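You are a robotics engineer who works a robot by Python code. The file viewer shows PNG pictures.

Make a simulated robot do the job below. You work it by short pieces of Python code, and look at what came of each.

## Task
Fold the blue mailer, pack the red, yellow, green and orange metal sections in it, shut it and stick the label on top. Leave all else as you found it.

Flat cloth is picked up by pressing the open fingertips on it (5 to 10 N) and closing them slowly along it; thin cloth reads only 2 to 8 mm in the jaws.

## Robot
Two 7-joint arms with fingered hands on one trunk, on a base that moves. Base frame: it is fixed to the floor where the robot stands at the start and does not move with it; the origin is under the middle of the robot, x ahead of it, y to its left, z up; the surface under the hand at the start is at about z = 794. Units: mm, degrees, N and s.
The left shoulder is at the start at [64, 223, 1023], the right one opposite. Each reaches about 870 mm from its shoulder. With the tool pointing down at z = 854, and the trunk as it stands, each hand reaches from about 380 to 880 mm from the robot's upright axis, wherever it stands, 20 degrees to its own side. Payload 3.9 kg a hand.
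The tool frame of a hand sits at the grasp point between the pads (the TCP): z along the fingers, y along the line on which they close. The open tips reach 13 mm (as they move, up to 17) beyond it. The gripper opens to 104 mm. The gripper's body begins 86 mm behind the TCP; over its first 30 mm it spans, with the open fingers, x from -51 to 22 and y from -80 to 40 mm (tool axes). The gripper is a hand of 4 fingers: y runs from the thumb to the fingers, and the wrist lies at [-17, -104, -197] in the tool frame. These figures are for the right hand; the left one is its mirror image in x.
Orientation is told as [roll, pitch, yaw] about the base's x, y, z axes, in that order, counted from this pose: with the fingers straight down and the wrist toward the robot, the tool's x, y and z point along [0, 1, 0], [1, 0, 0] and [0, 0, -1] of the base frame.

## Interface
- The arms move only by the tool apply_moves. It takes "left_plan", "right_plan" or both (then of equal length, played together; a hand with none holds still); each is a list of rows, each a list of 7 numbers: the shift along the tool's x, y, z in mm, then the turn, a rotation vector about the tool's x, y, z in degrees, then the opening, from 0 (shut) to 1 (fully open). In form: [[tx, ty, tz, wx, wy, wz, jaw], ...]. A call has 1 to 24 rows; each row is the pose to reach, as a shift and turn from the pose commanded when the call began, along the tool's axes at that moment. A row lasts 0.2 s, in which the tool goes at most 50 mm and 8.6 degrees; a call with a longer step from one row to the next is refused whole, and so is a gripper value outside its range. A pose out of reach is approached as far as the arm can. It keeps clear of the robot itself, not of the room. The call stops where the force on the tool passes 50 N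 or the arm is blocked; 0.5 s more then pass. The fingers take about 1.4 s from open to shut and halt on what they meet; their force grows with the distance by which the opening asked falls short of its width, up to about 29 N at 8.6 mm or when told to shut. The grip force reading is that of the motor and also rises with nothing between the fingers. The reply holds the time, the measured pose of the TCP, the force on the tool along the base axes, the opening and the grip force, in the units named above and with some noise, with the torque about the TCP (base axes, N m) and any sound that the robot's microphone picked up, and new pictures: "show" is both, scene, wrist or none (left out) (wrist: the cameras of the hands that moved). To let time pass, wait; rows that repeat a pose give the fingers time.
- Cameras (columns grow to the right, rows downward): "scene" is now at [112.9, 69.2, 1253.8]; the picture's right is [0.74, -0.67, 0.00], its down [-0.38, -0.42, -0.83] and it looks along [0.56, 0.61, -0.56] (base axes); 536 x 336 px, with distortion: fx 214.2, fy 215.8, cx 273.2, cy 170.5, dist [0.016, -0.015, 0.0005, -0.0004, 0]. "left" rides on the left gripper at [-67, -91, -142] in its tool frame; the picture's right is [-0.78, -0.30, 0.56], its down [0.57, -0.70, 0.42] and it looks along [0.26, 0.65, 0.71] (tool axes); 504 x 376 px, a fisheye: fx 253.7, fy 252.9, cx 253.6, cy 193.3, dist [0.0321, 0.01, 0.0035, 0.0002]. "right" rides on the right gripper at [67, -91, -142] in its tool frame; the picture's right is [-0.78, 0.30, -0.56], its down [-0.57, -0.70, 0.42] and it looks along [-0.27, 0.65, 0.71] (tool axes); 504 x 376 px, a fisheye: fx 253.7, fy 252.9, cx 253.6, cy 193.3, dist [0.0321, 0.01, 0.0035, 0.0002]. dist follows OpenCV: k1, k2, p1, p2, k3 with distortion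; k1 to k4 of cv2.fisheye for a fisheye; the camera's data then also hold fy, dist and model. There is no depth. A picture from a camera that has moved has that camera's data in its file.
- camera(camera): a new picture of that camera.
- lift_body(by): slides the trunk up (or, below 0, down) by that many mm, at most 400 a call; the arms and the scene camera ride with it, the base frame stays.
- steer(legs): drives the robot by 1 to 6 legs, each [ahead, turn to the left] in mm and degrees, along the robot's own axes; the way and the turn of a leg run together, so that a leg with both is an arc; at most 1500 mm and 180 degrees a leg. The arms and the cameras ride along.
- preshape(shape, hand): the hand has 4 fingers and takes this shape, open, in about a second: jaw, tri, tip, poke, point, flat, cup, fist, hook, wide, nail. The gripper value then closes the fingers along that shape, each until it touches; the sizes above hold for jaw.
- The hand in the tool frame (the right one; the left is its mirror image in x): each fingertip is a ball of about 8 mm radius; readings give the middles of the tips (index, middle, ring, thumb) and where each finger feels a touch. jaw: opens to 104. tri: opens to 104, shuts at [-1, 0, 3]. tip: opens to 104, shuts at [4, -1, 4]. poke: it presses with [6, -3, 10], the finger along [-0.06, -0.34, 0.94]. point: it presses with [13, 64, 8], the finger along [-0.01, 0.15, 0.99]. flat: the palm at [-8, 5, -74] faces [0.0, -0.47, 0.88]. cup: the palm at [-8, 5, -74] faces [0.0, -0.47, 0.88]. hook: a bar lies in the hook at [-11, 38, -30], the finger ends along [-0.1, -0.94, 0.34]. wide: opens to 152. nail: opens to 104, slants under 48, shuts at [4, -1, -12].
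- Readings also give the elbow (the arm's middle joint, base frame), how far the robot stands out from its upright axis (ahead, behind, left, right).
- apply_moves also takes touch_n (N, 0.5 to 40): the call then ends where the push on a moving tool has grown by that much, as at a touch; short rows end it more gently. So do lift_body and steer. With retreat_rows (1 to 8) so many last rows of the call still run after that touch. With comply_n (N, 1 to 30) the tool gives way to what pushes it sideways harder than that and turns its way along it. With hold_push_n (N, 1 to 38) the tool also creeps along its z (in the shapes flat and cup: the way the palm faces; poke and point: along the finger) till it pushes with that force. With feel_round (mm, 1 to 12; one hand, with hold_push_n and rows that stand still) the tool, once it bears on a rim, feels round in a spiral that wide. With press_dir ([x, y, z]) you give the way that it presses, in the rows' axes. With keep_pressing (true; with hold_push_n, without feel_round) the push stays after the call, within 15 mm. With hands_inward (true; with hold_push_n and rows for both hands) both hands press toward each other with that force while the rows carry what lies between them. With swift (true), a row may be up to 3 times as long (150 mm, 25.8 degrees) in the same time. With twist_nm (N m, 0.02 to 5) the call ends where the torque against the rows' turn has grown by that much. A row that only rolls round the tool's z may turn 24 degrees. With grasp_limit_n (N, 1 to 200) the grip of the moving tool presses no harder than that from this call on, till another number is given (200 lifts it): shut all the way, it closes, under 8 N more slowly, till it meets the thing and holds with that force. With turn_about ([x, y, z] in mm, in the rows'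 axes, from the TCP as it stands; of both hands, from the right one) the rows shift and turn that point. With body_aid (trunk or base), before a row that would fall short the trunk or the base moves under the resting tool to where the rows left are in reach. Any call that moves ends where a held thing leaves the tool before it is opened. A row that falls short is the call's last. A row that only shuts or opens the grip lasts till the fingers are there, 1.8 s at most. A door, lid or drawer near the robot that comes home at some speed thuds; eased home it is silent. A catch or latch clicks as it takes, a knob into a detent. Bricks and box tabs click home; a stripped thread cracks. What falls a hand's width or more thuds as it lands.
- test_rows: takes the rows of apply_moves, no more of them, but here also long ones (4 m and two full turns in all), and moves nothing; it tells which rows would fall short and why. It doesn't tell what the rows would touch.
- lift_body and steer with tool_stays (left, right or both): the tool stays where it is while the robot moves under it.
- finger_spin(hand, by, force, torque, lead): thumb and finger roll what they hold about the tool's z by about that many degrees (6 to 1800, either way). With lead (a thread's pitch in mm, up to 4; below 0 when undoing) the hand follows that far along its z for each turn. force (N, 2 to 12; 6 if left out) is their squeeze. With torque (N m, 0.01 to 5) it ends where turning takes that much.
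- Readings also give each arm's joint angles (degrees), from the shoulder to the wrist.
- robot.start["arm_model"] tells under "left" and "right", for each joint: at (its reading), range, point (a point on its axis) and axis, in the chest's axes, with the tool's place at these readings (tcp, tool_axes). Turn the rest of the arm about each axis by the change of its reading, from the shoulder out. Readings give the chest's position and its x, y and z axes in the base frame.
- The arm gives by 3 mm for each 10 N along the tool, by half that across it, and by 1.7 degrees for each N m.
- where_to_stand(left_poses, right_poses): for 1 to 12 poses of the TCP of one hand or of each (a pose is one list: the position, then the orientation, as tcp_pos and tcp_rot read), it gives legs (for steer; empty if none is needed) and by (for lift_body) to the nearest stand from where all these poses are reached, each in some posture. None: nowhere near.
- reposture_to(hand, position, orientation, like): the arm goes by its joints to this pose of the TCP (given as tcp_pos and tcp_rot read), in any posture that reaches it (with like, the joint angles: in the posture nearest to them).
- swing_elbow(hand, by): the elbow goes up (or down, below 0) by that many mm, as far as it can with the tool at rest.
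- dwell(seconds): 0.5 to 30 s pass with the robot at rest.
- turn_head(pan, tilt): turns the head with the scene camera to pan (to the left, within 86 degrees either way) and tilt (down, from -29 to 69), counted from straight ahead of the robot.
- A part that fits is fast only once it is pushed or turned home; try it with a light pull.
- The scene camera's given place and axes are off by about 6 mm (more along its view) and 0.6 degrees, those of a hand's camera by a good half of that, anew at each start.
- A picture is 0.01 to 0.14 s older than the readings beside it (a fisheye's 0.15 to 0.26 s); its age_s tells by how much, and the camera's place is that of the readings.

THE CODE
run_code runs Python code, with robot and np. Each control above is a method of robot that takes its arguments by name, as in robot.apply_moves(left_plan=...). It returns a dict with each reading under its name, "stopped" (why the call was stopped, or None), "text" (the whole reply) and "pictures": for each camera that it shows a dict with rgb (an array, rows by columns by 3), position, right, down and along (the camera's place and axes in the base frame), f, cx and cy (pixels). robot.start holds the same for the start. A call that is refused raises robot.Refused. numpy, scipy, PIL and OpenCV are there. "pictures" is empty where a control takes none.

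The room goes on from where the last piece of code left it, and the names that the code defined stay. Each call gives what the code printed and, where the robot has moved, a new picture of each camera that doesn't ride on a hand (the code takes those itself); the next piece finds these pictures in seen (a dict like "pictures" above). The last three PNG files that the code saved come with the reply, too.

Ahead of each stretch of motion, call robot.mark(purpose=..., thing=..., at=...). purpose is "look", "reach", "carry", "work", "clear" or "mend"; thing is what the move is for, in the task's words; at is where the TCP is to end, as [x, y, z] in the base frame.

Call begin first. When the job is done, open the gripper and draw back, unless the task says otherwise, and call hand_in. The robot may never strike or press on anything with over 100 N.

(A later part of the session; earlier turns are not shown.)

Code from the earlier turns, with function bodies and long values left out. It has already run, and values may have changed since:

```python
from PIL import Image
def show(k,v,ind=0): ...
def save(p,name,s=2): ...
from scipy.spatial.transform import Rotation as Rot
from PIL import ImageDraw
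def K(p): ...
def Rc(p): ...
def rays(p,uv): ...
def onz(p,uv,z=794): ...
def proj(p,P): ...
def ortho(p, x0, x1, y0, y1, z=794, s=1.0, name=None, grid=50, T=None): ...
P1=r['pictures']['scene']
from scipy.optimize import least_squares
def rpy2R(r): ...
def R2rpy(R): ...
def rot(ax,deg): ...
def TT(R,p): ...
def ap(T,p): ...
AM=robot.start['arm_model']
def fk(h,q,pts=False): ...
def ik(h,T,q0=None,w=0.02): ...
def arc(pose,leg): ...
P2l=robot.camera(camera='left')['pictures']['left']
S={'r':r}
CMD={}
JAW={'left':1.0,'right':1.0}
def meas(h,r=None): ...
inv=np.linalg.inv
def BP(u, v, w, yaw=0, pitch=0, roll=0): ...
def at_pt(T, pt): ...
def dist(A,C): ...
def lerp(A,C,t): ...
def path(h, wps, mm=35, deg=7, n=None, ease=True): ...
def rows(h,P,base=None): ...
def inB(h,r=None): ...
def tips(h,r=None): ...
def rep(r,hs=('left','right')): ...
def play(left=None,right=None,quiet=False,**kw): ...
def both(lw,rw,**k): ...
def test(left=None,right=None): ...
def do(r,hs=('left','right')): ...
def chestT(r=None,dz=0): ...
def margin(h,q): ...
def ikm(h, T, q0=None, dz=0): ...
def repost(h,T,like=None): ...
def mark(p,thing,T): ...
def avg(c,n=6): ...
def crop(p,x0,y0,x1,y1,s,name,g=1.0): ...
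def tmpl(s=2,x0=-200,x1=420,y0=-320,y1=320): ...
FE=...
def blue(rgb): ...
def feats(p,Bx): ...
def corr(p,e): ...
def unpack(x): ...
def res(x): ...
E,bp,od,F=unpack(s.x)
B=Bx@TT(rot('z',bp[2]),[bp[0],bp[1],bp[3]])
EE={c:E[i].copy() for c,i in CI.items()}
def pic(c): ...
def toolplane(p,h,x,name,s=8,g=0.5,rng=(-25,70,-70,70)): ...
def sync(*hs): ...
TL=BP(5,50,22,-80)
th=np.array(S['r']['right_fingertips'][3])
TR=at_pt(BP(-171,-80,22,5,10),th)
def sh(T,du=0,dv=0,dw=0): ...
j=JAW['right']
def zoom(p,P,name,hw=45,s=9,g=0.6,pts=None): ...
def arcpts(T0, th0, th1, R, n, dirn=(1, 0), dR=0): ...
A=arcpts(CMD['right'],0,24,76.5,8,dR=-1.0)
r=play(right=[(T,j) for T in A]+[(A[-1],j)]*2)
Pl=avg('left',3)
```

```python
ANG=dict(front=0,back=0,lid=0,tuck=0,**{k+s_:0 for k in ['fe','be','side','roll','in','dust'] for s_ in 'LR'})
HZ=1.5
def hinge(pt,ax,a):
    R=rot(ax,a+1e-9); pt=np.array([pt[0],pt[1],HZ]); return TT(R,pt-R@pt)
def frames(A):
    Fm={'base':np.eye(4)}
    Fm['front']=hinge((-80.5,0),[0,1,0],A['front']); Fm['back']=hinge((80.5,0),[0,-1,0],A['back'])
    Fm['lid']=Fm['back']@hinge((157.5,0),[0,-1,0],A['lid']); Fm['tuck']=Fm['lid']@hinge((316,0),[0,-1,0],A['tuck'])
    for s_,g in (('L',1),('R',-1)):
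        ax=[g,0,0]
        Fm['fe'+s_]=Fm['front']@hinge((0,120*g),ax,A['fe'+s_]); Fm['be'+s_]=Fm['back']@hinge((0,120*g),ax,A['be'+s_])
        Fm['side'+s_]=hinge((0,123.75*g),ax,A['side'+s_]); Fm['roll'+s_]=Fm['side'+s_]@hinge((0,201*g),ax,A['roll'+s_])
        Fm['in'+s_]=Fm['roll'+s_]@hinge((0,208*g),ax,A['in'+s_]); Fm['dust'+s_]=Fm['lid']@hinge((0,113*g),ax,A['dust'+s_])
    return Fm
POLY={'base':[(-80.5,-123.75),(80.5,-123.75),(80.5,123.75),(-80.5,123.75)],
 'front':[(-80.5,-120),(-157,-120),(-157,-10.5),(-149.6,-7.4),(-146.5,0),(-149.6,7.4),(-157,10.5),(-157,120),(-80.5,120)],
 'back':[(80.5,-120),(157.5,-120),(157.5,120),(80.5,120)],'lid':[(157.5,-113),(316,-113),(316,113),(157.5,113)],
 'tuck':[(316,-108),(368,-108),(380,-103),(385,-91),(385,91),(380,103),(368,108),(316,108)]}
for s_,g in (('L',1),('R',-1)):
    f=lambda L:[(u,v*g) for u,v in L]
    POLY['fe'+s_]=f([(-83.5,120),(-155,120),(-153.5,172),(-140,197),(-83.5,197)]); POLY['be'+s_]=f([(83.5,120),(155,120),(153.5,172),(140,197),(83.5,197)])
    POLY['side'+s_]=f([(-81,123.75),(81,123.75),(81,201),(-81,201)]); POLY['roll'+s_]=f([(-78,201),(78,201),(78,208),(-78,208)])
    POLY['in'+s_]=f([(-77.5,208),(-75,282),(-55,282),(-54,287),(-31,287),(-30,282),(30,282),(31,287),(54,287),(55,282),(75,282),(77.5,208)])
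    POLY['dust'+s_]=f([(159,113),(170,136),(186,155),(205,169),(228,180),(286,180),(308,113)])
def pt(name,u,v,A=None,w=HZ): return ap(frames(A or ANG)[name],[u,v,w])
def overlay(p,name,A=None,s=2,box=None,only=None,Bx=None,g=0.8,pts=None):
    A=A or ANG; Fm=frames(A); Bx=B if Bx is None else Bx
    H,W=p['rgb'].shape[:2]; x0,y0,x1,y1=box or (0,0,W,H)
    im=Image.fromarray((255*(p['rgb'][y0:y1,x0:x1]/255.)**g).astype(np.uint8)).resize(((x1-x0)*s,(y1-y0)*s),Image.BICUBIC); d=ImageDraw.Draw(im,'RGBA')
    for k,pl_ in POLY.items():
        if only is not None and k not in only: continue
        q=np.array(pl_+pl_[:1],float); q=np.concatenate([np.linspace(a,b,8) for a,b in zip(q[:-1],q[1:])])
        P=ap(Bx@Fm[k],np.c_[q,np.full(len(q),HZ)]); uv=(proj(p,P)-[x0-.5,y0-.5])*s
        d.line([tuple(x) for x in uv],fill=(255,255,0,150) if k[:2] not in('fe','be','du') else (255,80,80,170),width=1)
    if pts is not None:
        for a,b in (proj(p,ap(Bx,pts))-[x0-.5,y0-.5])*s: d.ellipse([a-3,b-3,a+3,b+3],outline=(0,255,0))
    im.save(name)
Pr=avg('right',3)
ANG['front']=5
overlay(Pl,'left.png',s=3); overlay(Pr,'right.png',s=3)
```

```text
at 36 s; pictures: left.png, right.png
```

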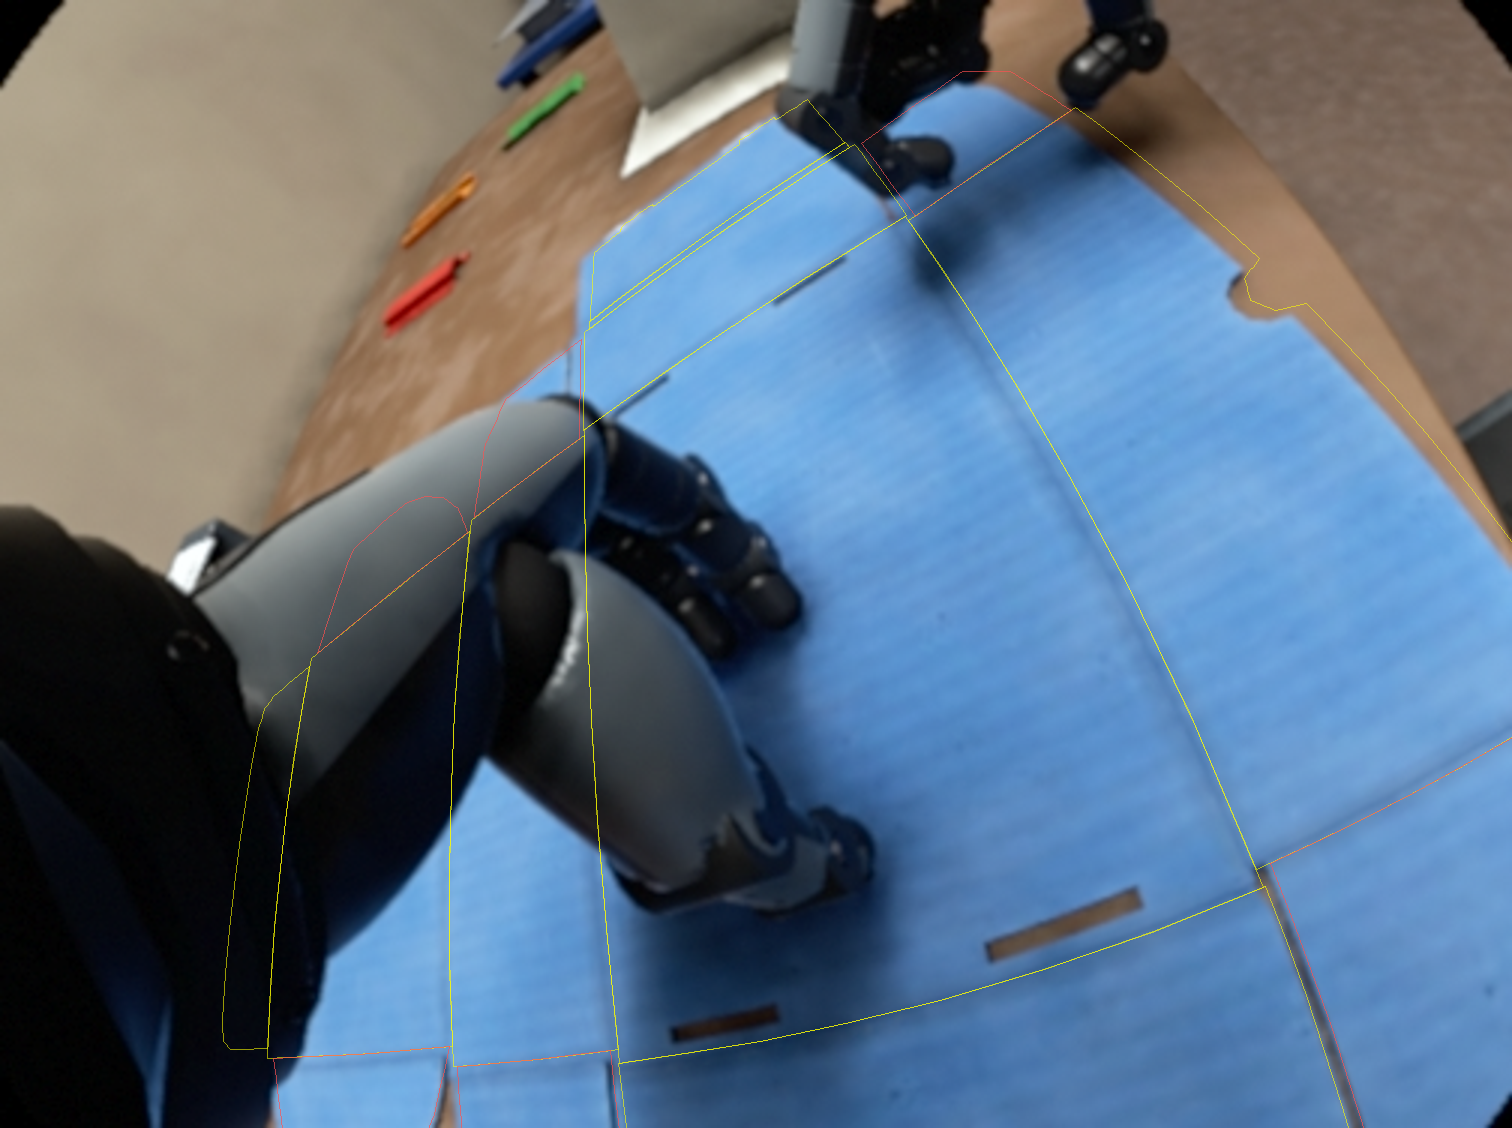

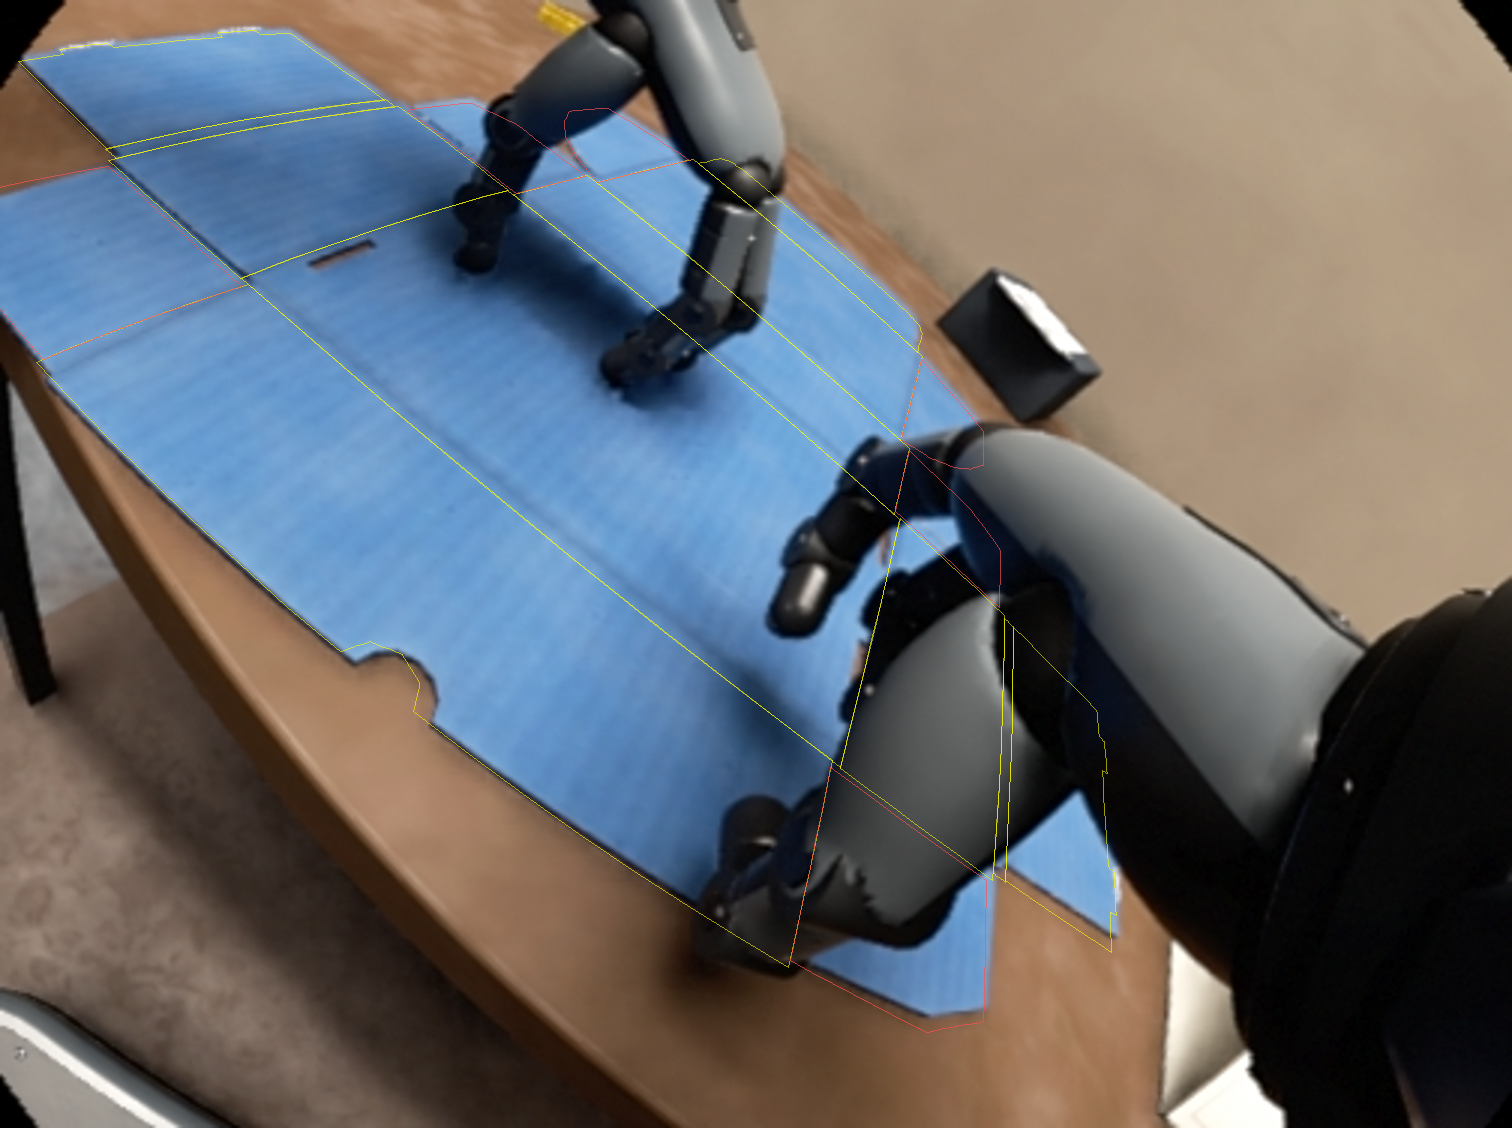

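```python
def refit(views,idx=None):
    global B
    obs=[(p,[(i,u) for i,u in feats(p,B) if idx is None or i in idx]) for p in views]
    def f(x):
        T=B@TT(rot('z',x[2]+1e-9),[x[0],x[1],0]); o=[]
        for p,ob in obs:
            for i,u in ob: o+=list(proj(p,ap(T,np.r_[np.array(FE[i])+F[i],3]))[0]-u)
        return np.array(o)
    s=least_squares(f,np.zeros(3),loss='soft_l1',f_scale=0.5); x=s.x
    print('refit',[len(o) for _,o in obs],np.round(x,2),np.round(np.sqrt(np.mean(s.fun**2)),2)); B=B@TT(rot('z',x[2]+1e-9),[x[0],x[1],0])
refit([Pl,Pr,pic('scene')])
# table front edge from the hand pictures
e=np.r_[onz(Pl,np.array([[1200,115],[1350,310],[1500,515]])/3-.33,793),onz(Pr,np.array([[75,500],[255,752],[480,985]])/3-.33,793),onz(corr(P1,EE['scene']),np.array([[1224,622],[700,826]])/3-.33,793),onz(corr(P2l,EE['left']),[[328.5,222.5]],793)]
print(e); c=np.polyfit(e[:,1],e[:,0],1); print(c,np.degrees(np.arctan(-c[0])),e[:,0]-np.polyval(c,e[:,1]))
TB=TT(rot('z',np.degrees(np.arctan(-c[0]))),[np.polyval(c,e[-1,1]),e[-1,1],B[2,3]])  # table frame: origin at its front left corner
Bn=TB@TT(np.eye(3),[45,-420,0]); print(inv(TB)@B)
sync('right'); CMD['left']=meas('left')
Tn=Bn@inv(B)@CMD['left']
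pl=dict(left=path('left',[Tn],mm=14)); test(**pl); print(len(pl['left']))
```

```text
refit [4, 8, 14] [ 3.5 -0.7  1. ] 0.41
[[ 411.2  204.5  793. ]
 [ 374.8  303.4  793. ]
 [ 345.6  363.1  793. ]
 [ 336.7  363.4  793. ]
 [ 363.1  293.6  793. ]
 [ 386.9  231.3  793. ]
 [ 657.  -510.3  793. ]
 [ 467.8   56.4  793. ]
 [ 211.   741.   793. ]]
[ -0.4 476.8] 19.820653505745963 [ 8.   7.3 -0.4 -9.2 -8.  -6.6 -3.8 11.3  1.2]
[[   1.    -0.2    0.   178.7]
 [   0.2    1.     0.  -445.6]
 [   0.     0.     1.     0. ]
 [   0.     0.     0.     1. ]]
test left 10 ['every row is in reach', 'left fingertips at the last pose, as now bent (base frame): [[388.0, 376.0, 799.0], [408.0, 384.0, 800.0], [428.0, 392.0, 803.0], [363.0, 442.0, 800.0]]']
10
at 36 s; pictures: scene
```

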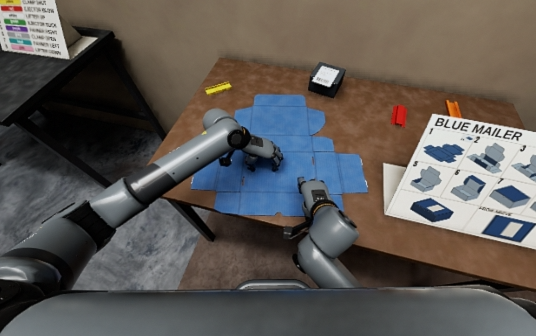

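```python
TB=TT(rot('z',19.9),[217,742,B[2,3]])
Bn=TB@TT(np.eye(3),[45,-420,0])
Tn=Bn@inv(B)@CMD['left']
mark('carry','blue mailer',Tn)
r=play(left=path('left',[Tn],mm=11),hold_push_n=10)
B=Bn
Ps=pic('scene'); Pl=avg('left',2); Pr=avg('right',2)
ANG['front']=0
overlay(Ps,'scene.png',s=3); overlay(Pl,'left.png',s=2)
```

```text
t 38.6 stopped: None
  > left_touch: [[-14.3, 42.1, 13.2], [10.1, 37.4, 12.9], -, [-2.5, -44.3, 11.6]]
  > left joints allow a turn about the tool's z of: [230.0, -110.0]
  left B [-100.1  100.2   16.5] [  0.3  -0.8 -93.5] F [ 2.8 -2.   9.2] M [-22.  -0.  -1.] w 64.0 gf 0.0 err [0. 0.] q [ 18  49 -43 120  72 -65 -45]
at 39 s; pictures: scene, scene.png, left.png
```

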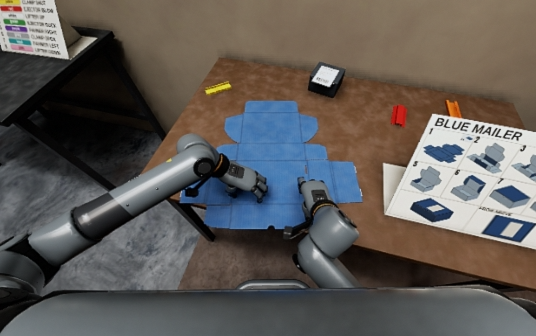

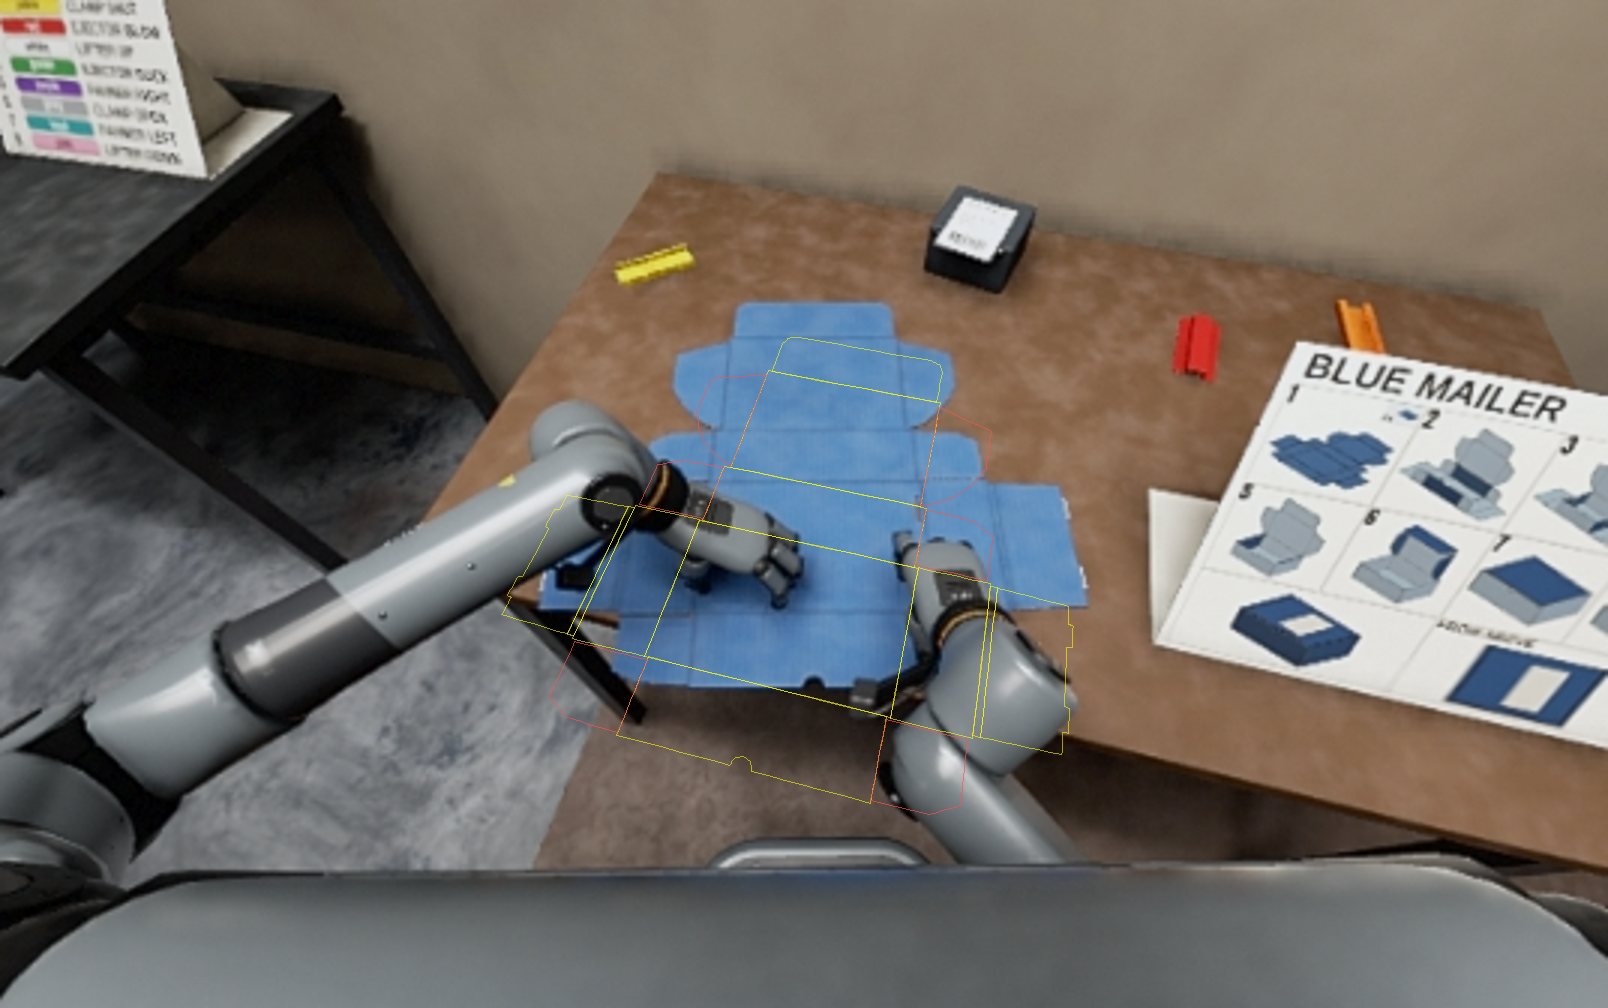

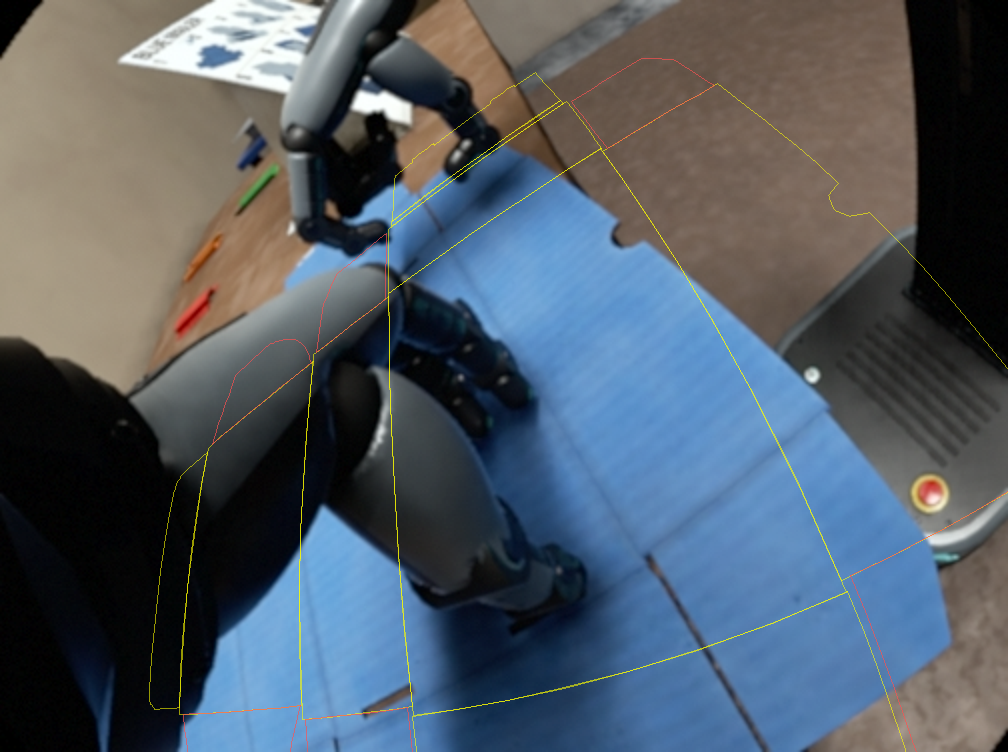

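```python
def pickfit(obs,A=None,free=(),pose=True,verbose=True,prior=40):
    # obs: (picture, scale, (px,py), panel, u, v); fits the box pose and the named angles
    global B
    A0=dict(A or ANG)
    def get(x):
        A_=dict(A0)
        for k,a in zip(free,x[3:]): A_[k]=A0[k]+a
        return (B@TT(rot('z',x[2]+1e-9),[x[0],x[1],0]) if pose else B),A_
    def f(x):
        T,A_=get(x); Fm=frames(A_)
        return np.r_[np.concatenate([proj(p,ap(T@Fm[n],[u,v,HZ]))[0]-(np.array(px)/s_-.5+.5/s_) for p,s_,px,n,u,v in obs]),x/prior/5]
    s=least_squares(f,np.zeros(3+len(free))); T,A_=get(s.x)
    if verbose: print('pickfit',np.round(s.x[:3],1),{k:round(A_[k],1) for k in free},np.round(s.fun[:-len(s.x)],1))
    B=T; ANG.update(A_)
pickfit([(Ps,3,(1087,606),'inR',-75,-282),(Ps,3,(1060,486),'inR',75,-282),(Ps,3,(677,353),'dustL',286,180),(Ps,3,(814,679),'front',-146.5,0)],prior=1000)
refit([Ps,Pl,Pr]); print(inv(TB)@B, tips('left'))
overlay(Ps,'scene.png',s=3,box=(130,70,420,270)); overlay(Pr,'right.png',s=2)
```

```text
pickfit [80.9 -9.2 14.4] {} [ 0.1  0.4 -0.7  0.   0.4  0.6  0.3 -0.6]
refit [9, 4, 5] [-0.1  0.5 -0.1] 0.4
[[   1.    -0.2    0.   125.7]
 [   0.2    1.     0.  -428.7]
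 [   0.     0.     1.     0. ]
 [   0.     0.     0.     1. ]] [[-71.1  37.7  13. ]
 [-49.7  36.7  13.1]
 [-28.1  35.1  17.1]
 [-54.5 115.6  13. ]]
at 39 s; pictures: scene.png, right.png
```

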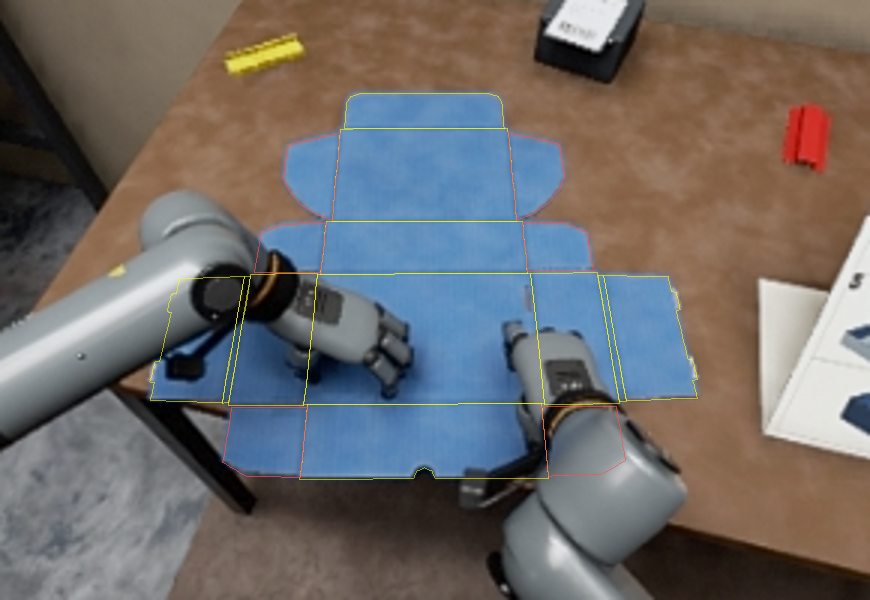

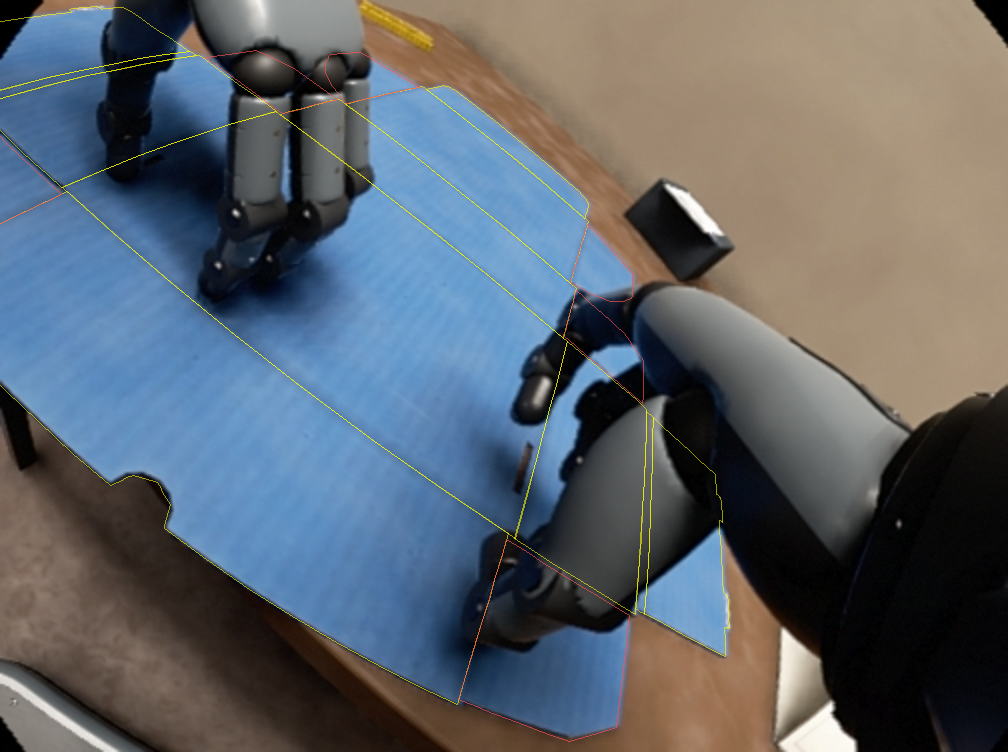

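```python
def ikc(h,T,C,q0=None):
    Tc=inv(C)@T; rg=np.array(AM[h]['range']); mid=rg.mean(1); half=(rg[:,1]-rg[:,0])/2
    q0=np.array([20,30,-30,100,30,-70,0.]) if q0 is None else np.array(q0,float)
    def f(q):
        F_=fk(h,q); return np.r_[F_[:3,3]-Tc[:3,3],Rot.from_matrix(F_[:3,:3]@Tc[:3,:3].T).as_rotvec()*300,1.0*((q-mid)/half)**3]
    s=least_squares(f,np.clip(q0,rg[:,0]+3,rg[:,1]-3),bounds=(rg[:,0]+1,rg[:,1]-1),max_nfev=60)
    return s.x,np.linalg.norm(s.fun[:6])
thL=np.array([0,-40.6,3.0]); thN=np.array([0.8,-29.6,-13.3])
Bn=TB@TT(np.eye(3),[45,-450,0])
for d in [-460,-490]:
    C=TB@TT(np.eye(3),[d,-465,1219-793]); print('dist',d)
    for nm,h,T in [('Lhook',"left",at_pt(BP(-175,90,-12,-25,20),thL)),('Lup',"left",at_pt(BP(-60,90,65,-25,10),thL)),('Rhold','right',BP(10,-58,14,75)),
                   ('Lcarry','left',Bn@inv(B)@BP(-80,20,110,0)),('Rdust','right',Bn@inv(B)@at_pt(BP(250,-190,10,80,10),thN)),('Rdustup','right',Bn@inv(B)@at_pt(BP(50,-170,170,80,10),thN)),
                   ('Rside','right',Bn@inv(B)@at_pt(BP(-70,-280,-10,70,15),thN)),('Rsideup','right',Bn@inv(B)@at_pt(BP(-40,-130,150,80,15),thN)),('Rin','right',Bn@inv(B)@BP(0,-120,40,90))]:
        q,e=ikc(h,T,C); print('  ',nm,q,round(e,1),round(margin(h,q)))
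```

```text
dist -460
   Lhook [ -8.2  37.3 -53.3 118.  -37.6 -49.2  69.1] 0.0 26
   Lup [  9.8  30.5 -38.5 116.8   0.4 -65.8  42. ] 0.0 27
   Rhold [ 52.3  27.2 -53.8  68.1  87.2 -61.6 -54.8] 0.0 50
   Lcarry [ -2.    5.3 -46.2 126.4 -23.6 -93.7  39. ] 0.0 18
   Rdust [ 63.2  18.3 -29.7  20.6  91.  -64.6 -87.6] 58.9 19
   Rdustup [ 34.6  51.5 -28.5 104.3  93.4 -68.6 -41.2] 0.0 40
   Rside [ -4.5  54.1 -16.1 108.3  95.2 -53.5 -65. ] 0.0 36
   Rsideup [ 15.8  47.4 -21.5 123.9  83.1 -66.2 -35.1] 0.0 20
   Rin [ 33.   50.  -45.3 104.9  84.3 -63.8 -46.9] 0.0 39
dist -490
   Lhook [ -5.3  34.4 -50.8 114.8 -33.3 -48.2  65.4] 0.0 29
   Lup [ 14.4  29.5 -37.9 111.4   3.2 -64.5  41.2] 0.0 33
   Rhold [ 57.   21.  -51.6  54.   89.1 -63.8 -62.1] 0.0 44
   Lcarry [  5.4   8.8 -44.3 123.  -16.7 -94.3  42.8] 0.0 21
   Rdust [ 64.   18.2 -30.5  20.6  91.  -62.3 -87.1] 81.9 19
   Rdustup [ 40.1  49.4 -31.3  96.3  95.  -69.  -44.3] 0.0 46
   Rside [  1.2  51.3 -17.2 102.7  94.6 -56.  -65.1] 0.0 41
   Rsideup [ 21.   46.3 -23.3 117.5  84.9 -66.4 -37.1] 0.0 27
   Rin [ 37.5  47.2 -46.4  97.5  86.7 -64.7 -50. ] 0.0 47
at 39 s; pictures: none, as the robot has not moved
```

```python
def rpose(r=None):
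    r=r or S['r']; c=r['chest position']; a=r['chest axes'][0]; return np.array([c[0],c[1],np.degrees(np.arctan2(a[1],a[0]))])
sync('left','right')
TL=sh(CMD['left'],-15,20,70); TR=sh(CMD['right'],20,-10,60)
mark('clear','blue mailer',TL)
play(**both([(TL,0.7)],[(TR,0.9)],mm=25))
g=TB@TT(np.eye(3),[-440,-465,0]); tgt=np.array([g[0,3],g[1,3],19.9]); p0=rpose()
s=least_squares(lambda z: arc(arc(p0,[-20,z[0]]),[z[1],z[2]])-tgt,[-60,-140,45]).x; print(s)
s=least_squares(lambda z: arc(arc(arc(p0,[-20,z[0]]),[z[1],0]),[-10,z[2]])-tgt,[-50,-140,35]).x; print(s)
mark('reach','blue mailer front wall',BP(-150,80,80))
r=robot.steer(legs=[[-20,float(s[0])],[float(s[1]),0],[-10,float(s[2])]]); do(r)
print(rpose(),tgt); sync('left','right')
Ps=avg('scene',2); Pl=avg('left',2); Pr=avg('right',2); refit([Ps,Pl,Pr])
overlay(Ps,'scene.png',s=3); overlay(Pl,'left.png',s=2)
```

```text
t 40.6 stopped: None
  > left joints allow a turn about the tool's z of: [180.0, -130.0]
  > right joints allow a turn about the tool's z of: [50.0, -320.0]
  left B [-73.1  96.1  79.3] [ -0.2  -0.3 -95. ] F [ 0.5 -0.1  0.2] M [-1. -4.  1.] w 71.1 gf 0.1 err [7.2 0.7] q [ 17  56 -36 131  79 -69 -40]
  right B [ -64.9 -108.9   91.5] [ -0.  -10.2   2.6] F [ 0.2 -0.5  0.4] M [0. 2. 1.] w 92.3 gf 0.0 err [2.1 0. ] q [-20  20 -43 138 -28 -71  39]
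[ -85.3 -132.9   70.8]
[ -53.8 -115.7   39.3]
t 46.2 stopped: None
  left B [-153.7   98.6   78.3] [  -0.2   -0.2 -110.1] F [ 0.6 -0.7 -0.4] M [-4.  0.  2.] w 71.1 gf 0.1 err [81.8 15.1] q [ 17  57 -36 131  79 -69 -40]
  right B [-199.  -102.5   93.3] [ -0.  -10.3 -12.6] F [ 0.   0.9 -0.3] M [ 3. -1.  0.] w 92.3 gf 0.1 err [134.6  15.2] q [-21  20 -43 138 -28 -71  39]
[-35.4 155.6  19.3] [-38.5 155.   19.9]
refit [10, 2, 8] [-2.5  4.   0.1] 0.74
at 46 s; pictures: scene, scene.png, left.png
```

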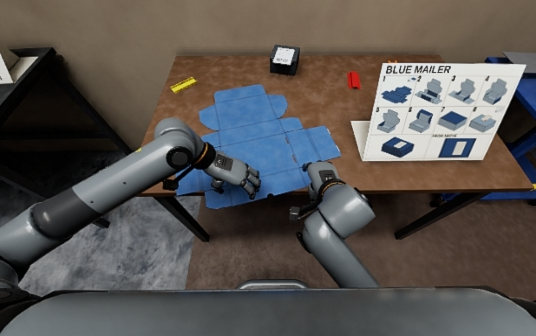

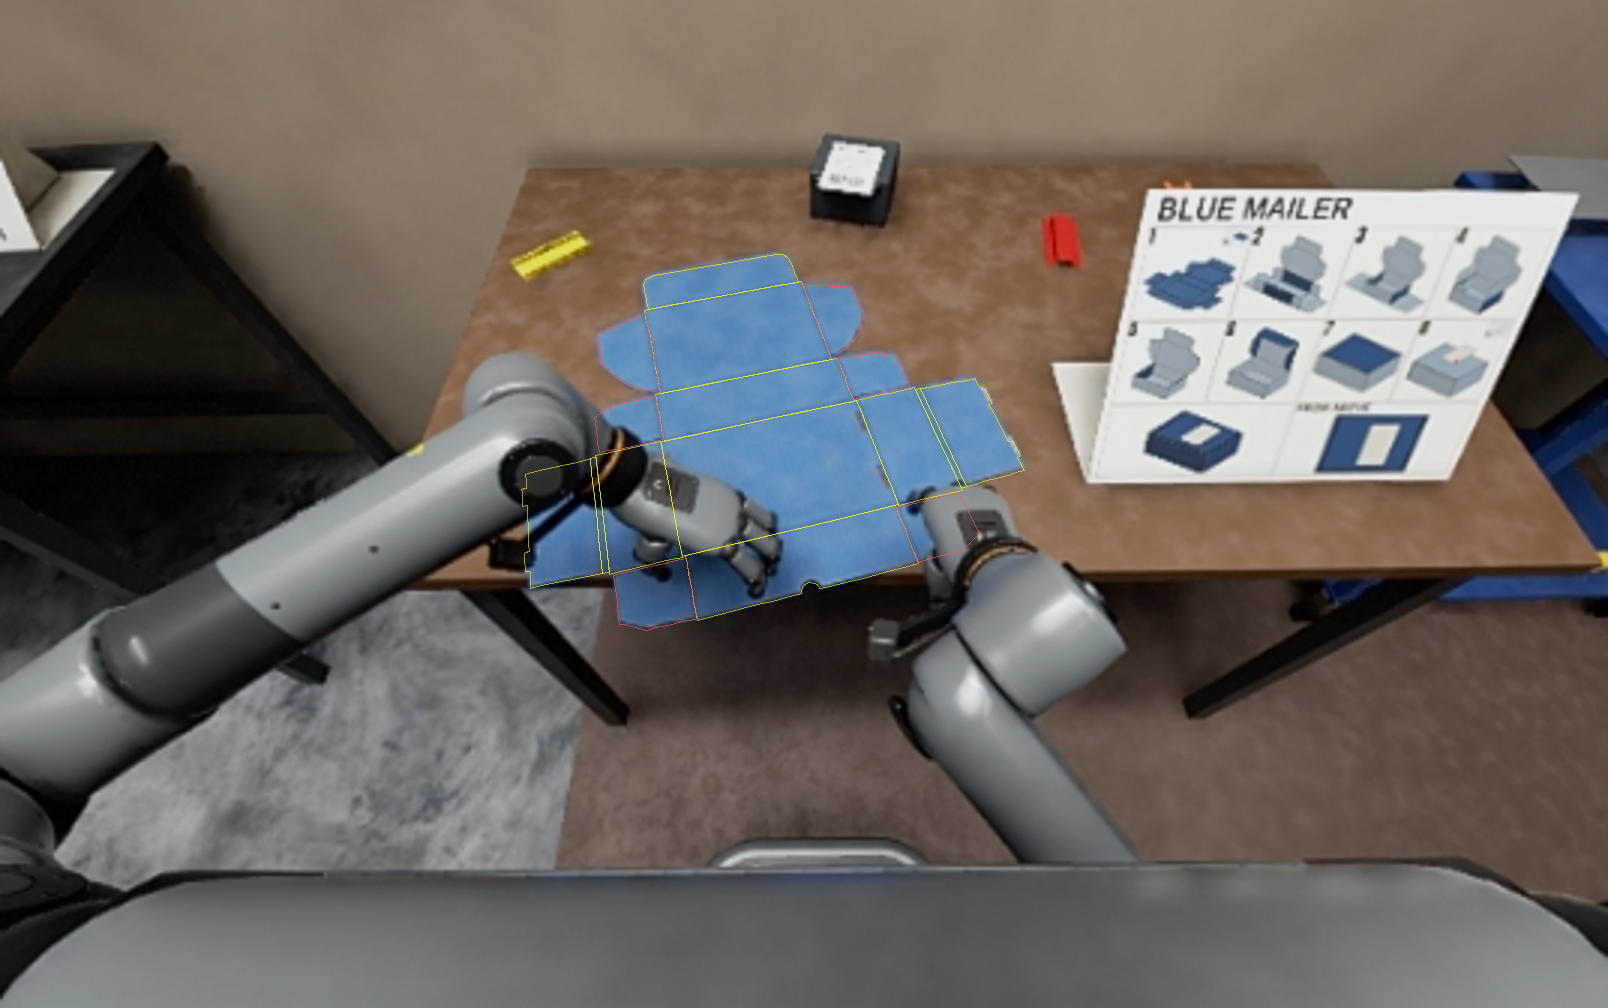

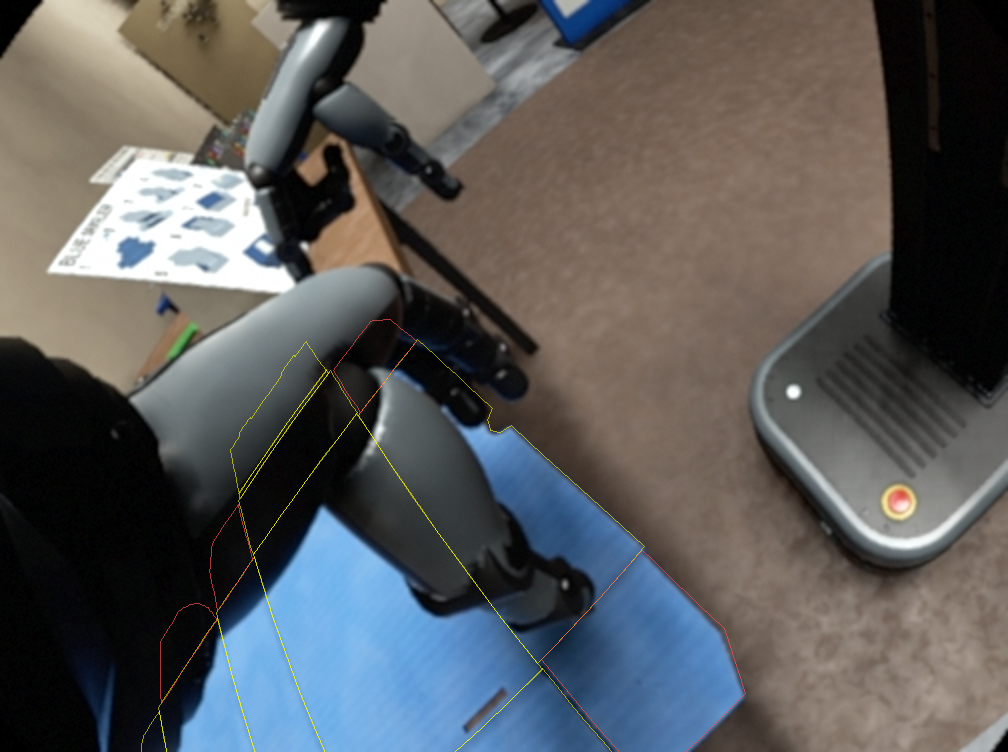

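```python
def thumbJ(j): return np.array([0,-(8.5+52*j),3-2.3*max(0,j-0.6)/0.4])
def flap_pt(th,r,off,u0=-80.5):
    t=np.radians(th); return u0-r*np.cos(t)-off*np.sin(t), HZ+r*np.sin(t)-off*np.cos(t)
TL1=at_pt(BP(-190,88,25,-25,22),thumbJ(.7)); TL2=at_pt(BP(-176,88,-13,-18,25),thumbJ(.7)); TL3=at_pt(BP(-149,88,-14,-18,25),thumbJ(.7))
TR1=BP(-10,-70,60,70); TR2=BP(0,-65,19,75)
pl=both([(TL1,.7),TL2],[(TR1,.92),TR2],mm=28); test(**pl)
mark('reach','blue mailer front wall',TL2)
r=play(**pl)
mark('reach','blue mailer base',BP(0,-65,12))
r=play(right=[(CMD['right'],JAW['right'])]*6,hold_push_n=14,keep_pressing=True)
print(tips('left'),tips('right'))
Pl=avg('left',2); Pr=avg('right',2); overlay(Pl,'left.png',s=2); overlay(Pr,'right.png',s=2)
```

```text
test left 16 ['every row is in reach', 'left fingertips at the last pose, as now bent (base frame): [[363.0, 369.0, 819.0], [357.0, 390.0, 819.0], [349.0, 411.0, 823.0], [282.0, 357.0, 783.0]]']
test right 16 ['every row is in reach', 'right fingertips at the last pose, as now bent (base frame): [[486.0, 376.0, 809.0], [526.0, 330.0, 858.0], [545.0, 333.0, 867.0], [533.0, 278.0, 810.0]]']
t 49.8 stopped: None
  > left joints allow a turn about the tool's z of: [330.0, 0.0]
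  > right joints allow a turn about the tool's z of: [130.0, -50.0]
  left B [-138.5   74.    12.2] [ -0.1 -24.7 -18.1] F [ 0.1  0.  -0.7] M [1. 2. 1.] w 71.1 gf 0.0 err [4.4 0.4] q [-37   6 -37 116 -56 -29  49]
  right B [ -0.8 -65.7  21.2] [ 0.3  0.  75.1] F [-0.  -0.4 -0.3] M [ 1. -3.  1.] w 94.8 gf 0.1 err [2.4 0.3] q [ 40  24 -40  79  72 -71 -51]
t 51.1 stopped: None
  > left_mean force: [0.15, 0.09, 0.02]
  > right_mean force: [-0.04, -1.79, 9.13]
  > right_still pressing with: 14
  > right_touch: [[13.4, 56.6, 10.2], -, -, [0.1, -56.9, 9.9]]
  > right joints allow a turn about the tool's z of: [130.0, -50.0]
  right B [  0.7 -65.1  13. ] [-0.2 -0.5 75.1] F [-2.  -2.9 15.5] M [39.  8. 13.] w 94.8 gf 0.1 err [0. 0.] q [ 40  23 -40  78  72 -70 -53]
[[-103.6   53.2   26.5]
 [ -96.2   73.7   27. ]
 [ -91.2   95.3   30.3]
 [-177.7   89.6   -8.8]] [[   3.2   -9.7    9.1]
 [  10.3  -70.5   57.6]
 [  27.4  -79.9   67.5]
 [ -13.7 -120.7   10.8]]
at 51 s; pictures: scene, left.png, right.png
```

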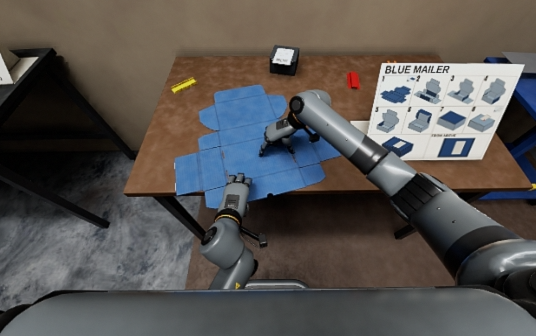

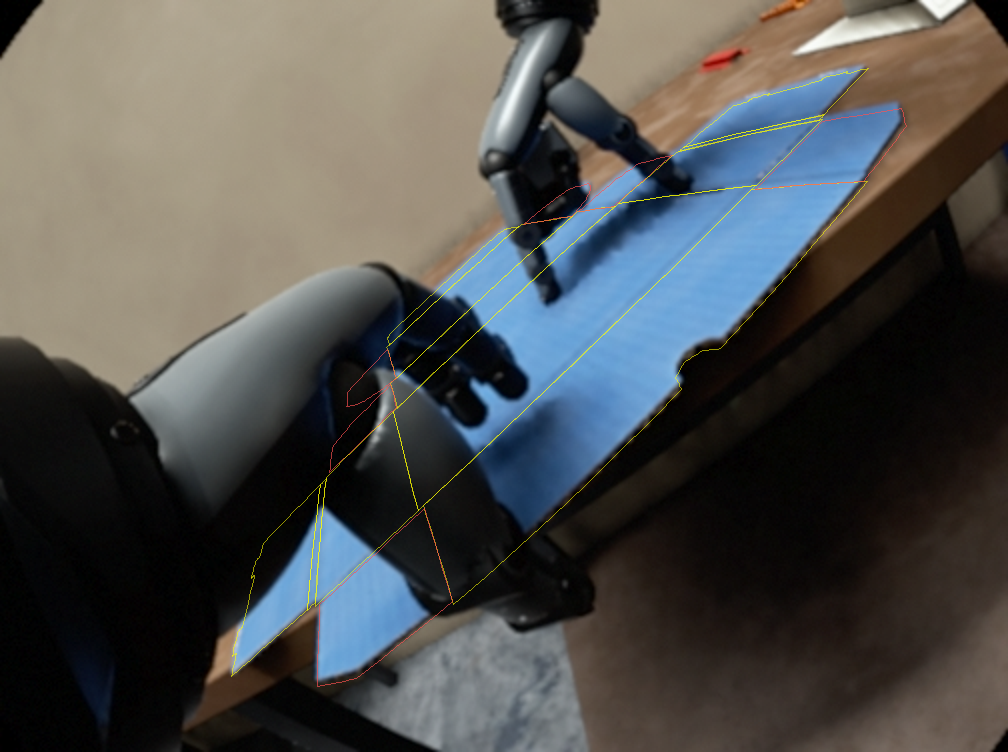

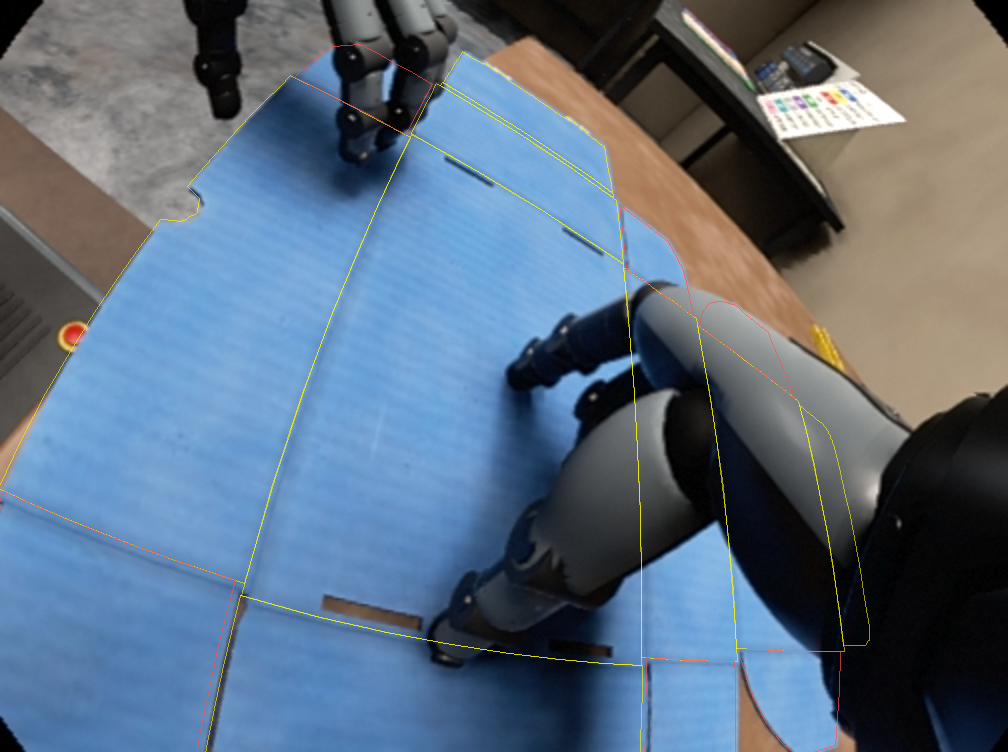

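```python
refit([Pr,pic('scene')]); sync('left')
def fw(th,j=.7,pitch=25,r=67,v=88):
    u,w=flap_pt(th,r,10); return (at_pt(BP(u,v,w,-18,pitch),thumbJ(j)),j)
W=[at_pt(BP(-160,88,-15,-18,25),thumbJ(.7)),at_pt(BP(-148,88,-13,-18,25),thumbJ(.7))]+[fw(t) for t in range(5,65,5)]
mark('work','blue mailer front wall',W[-1][0])
P=path('left',W,mm=9); r=play(left=P+[P[-1]]*2); print(tips('left'))
Pr=avg('right',2); ANG['front']=60; overlay(Pr,'right.png',s=2)
```

```text
refit [5, 12] [ 1.2 -1.2  0.3] 0.46
t 54.7 stopped: None
  > left_mean force: [-1.61, -0.74, -3.88]
  > left_touch: [-, -, -, [1.0, -39.6, -3.4]]
  > right_mean force: [-0.09, 2.52, 13.48]
  > right_still pressing with: 14
  > right_touch: [[12.3, 53.7, 9.8], -, -, [0.0, -60.7, 7.6]]
  > left joints allow a turn about the tool's z of: [330.0, -20.0]
  left B [-85.2  75.7  75.9] [  0.1 -25.5 -18.1] F [-2.   0.3 -3.8] M [ -5. -10.   0.] w 71.2 gf 0.0 err [0.3 0.5] q [-22  13 -38 123 -41 -46  44]
[[ -49.6   52.7   90.8]
 [ -42.3   73.2   91.4]
 [ -37.4   94.8   94.8]
 [-122.1   87.8   54.8]]
at 55 s; pictures: scene, right.png
```

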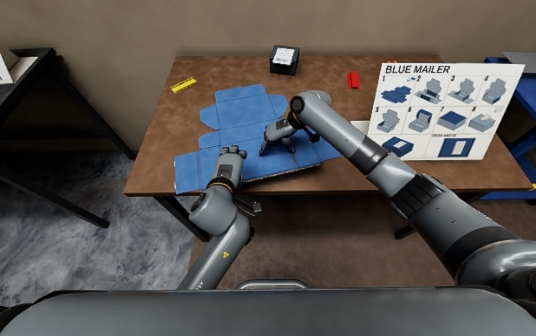

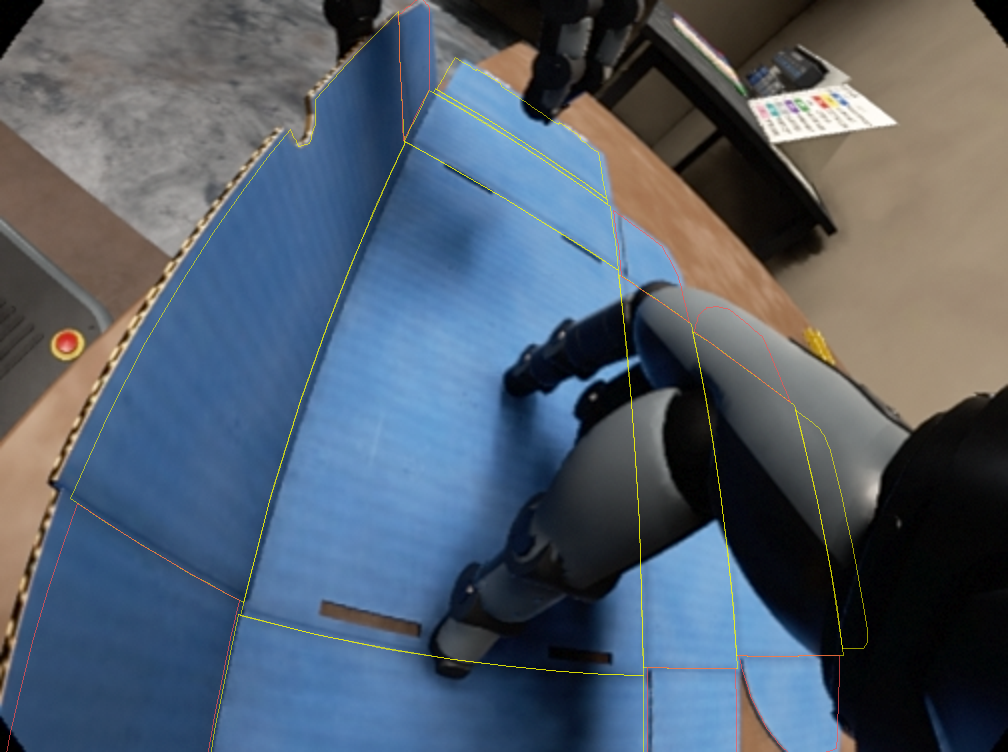

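```python
CMD['right']=meas('right')
r=play(right=[(CMD['right'],JAW['right'])]*2,hold_push_n=22,keep_pressing=True,quiet=True)
W=[fw(t,j=np.interp(t,[60,120],[.7,.5]),pitch=np.interp(t,[60,120],[25,15]),r=65) for t in range(65,125,5)]
mark('work','blue mailer front wall',W[-1][0])
P=path('left',W,mm=9); r=play(left=P+[P[-1]]*2); print(tips('left'))
Pr=avg('right',2); ANG['front']=118; overlay(Pr,'right.png',s=2); Pl=pic('left'); overlay(Pl,'left.png',s=2)
```

```text
t 58.1 stopped: None
  > left_mean force: [-0.99, -1.94, 1.88]
  > left_touch: [-, -, -, [2.8, -38.2, 6.0]]
  > right_mean force: [-0.11, -0.49, 22.25]
  > right_still pressing with: 22
  > right_touch: [[14.8, 56.2, 9.9], -, -, [-0.1, -62.0, 6.5]]
  > left joints allow a turn about the tool's z of: [310.0, -30.0]
  left B [-27.9  77.4  77. ] [ -0.1 -15.2 -17.7] F [-2.5 -0.5  1.8] M [ 1. 10.  7.] w 58.0 gf 0.2 err [3.3 0.4] q [ -6  11 -32 119 -20 -63  33]
[[  0.2  58.   82. ]
 [  7.1  77.6  81.4]
 [ 12.8  97.6  86.1]
 [-67.1  89.2  63.2]]
at 58 s; pictures: scene, right.png, left.png
```

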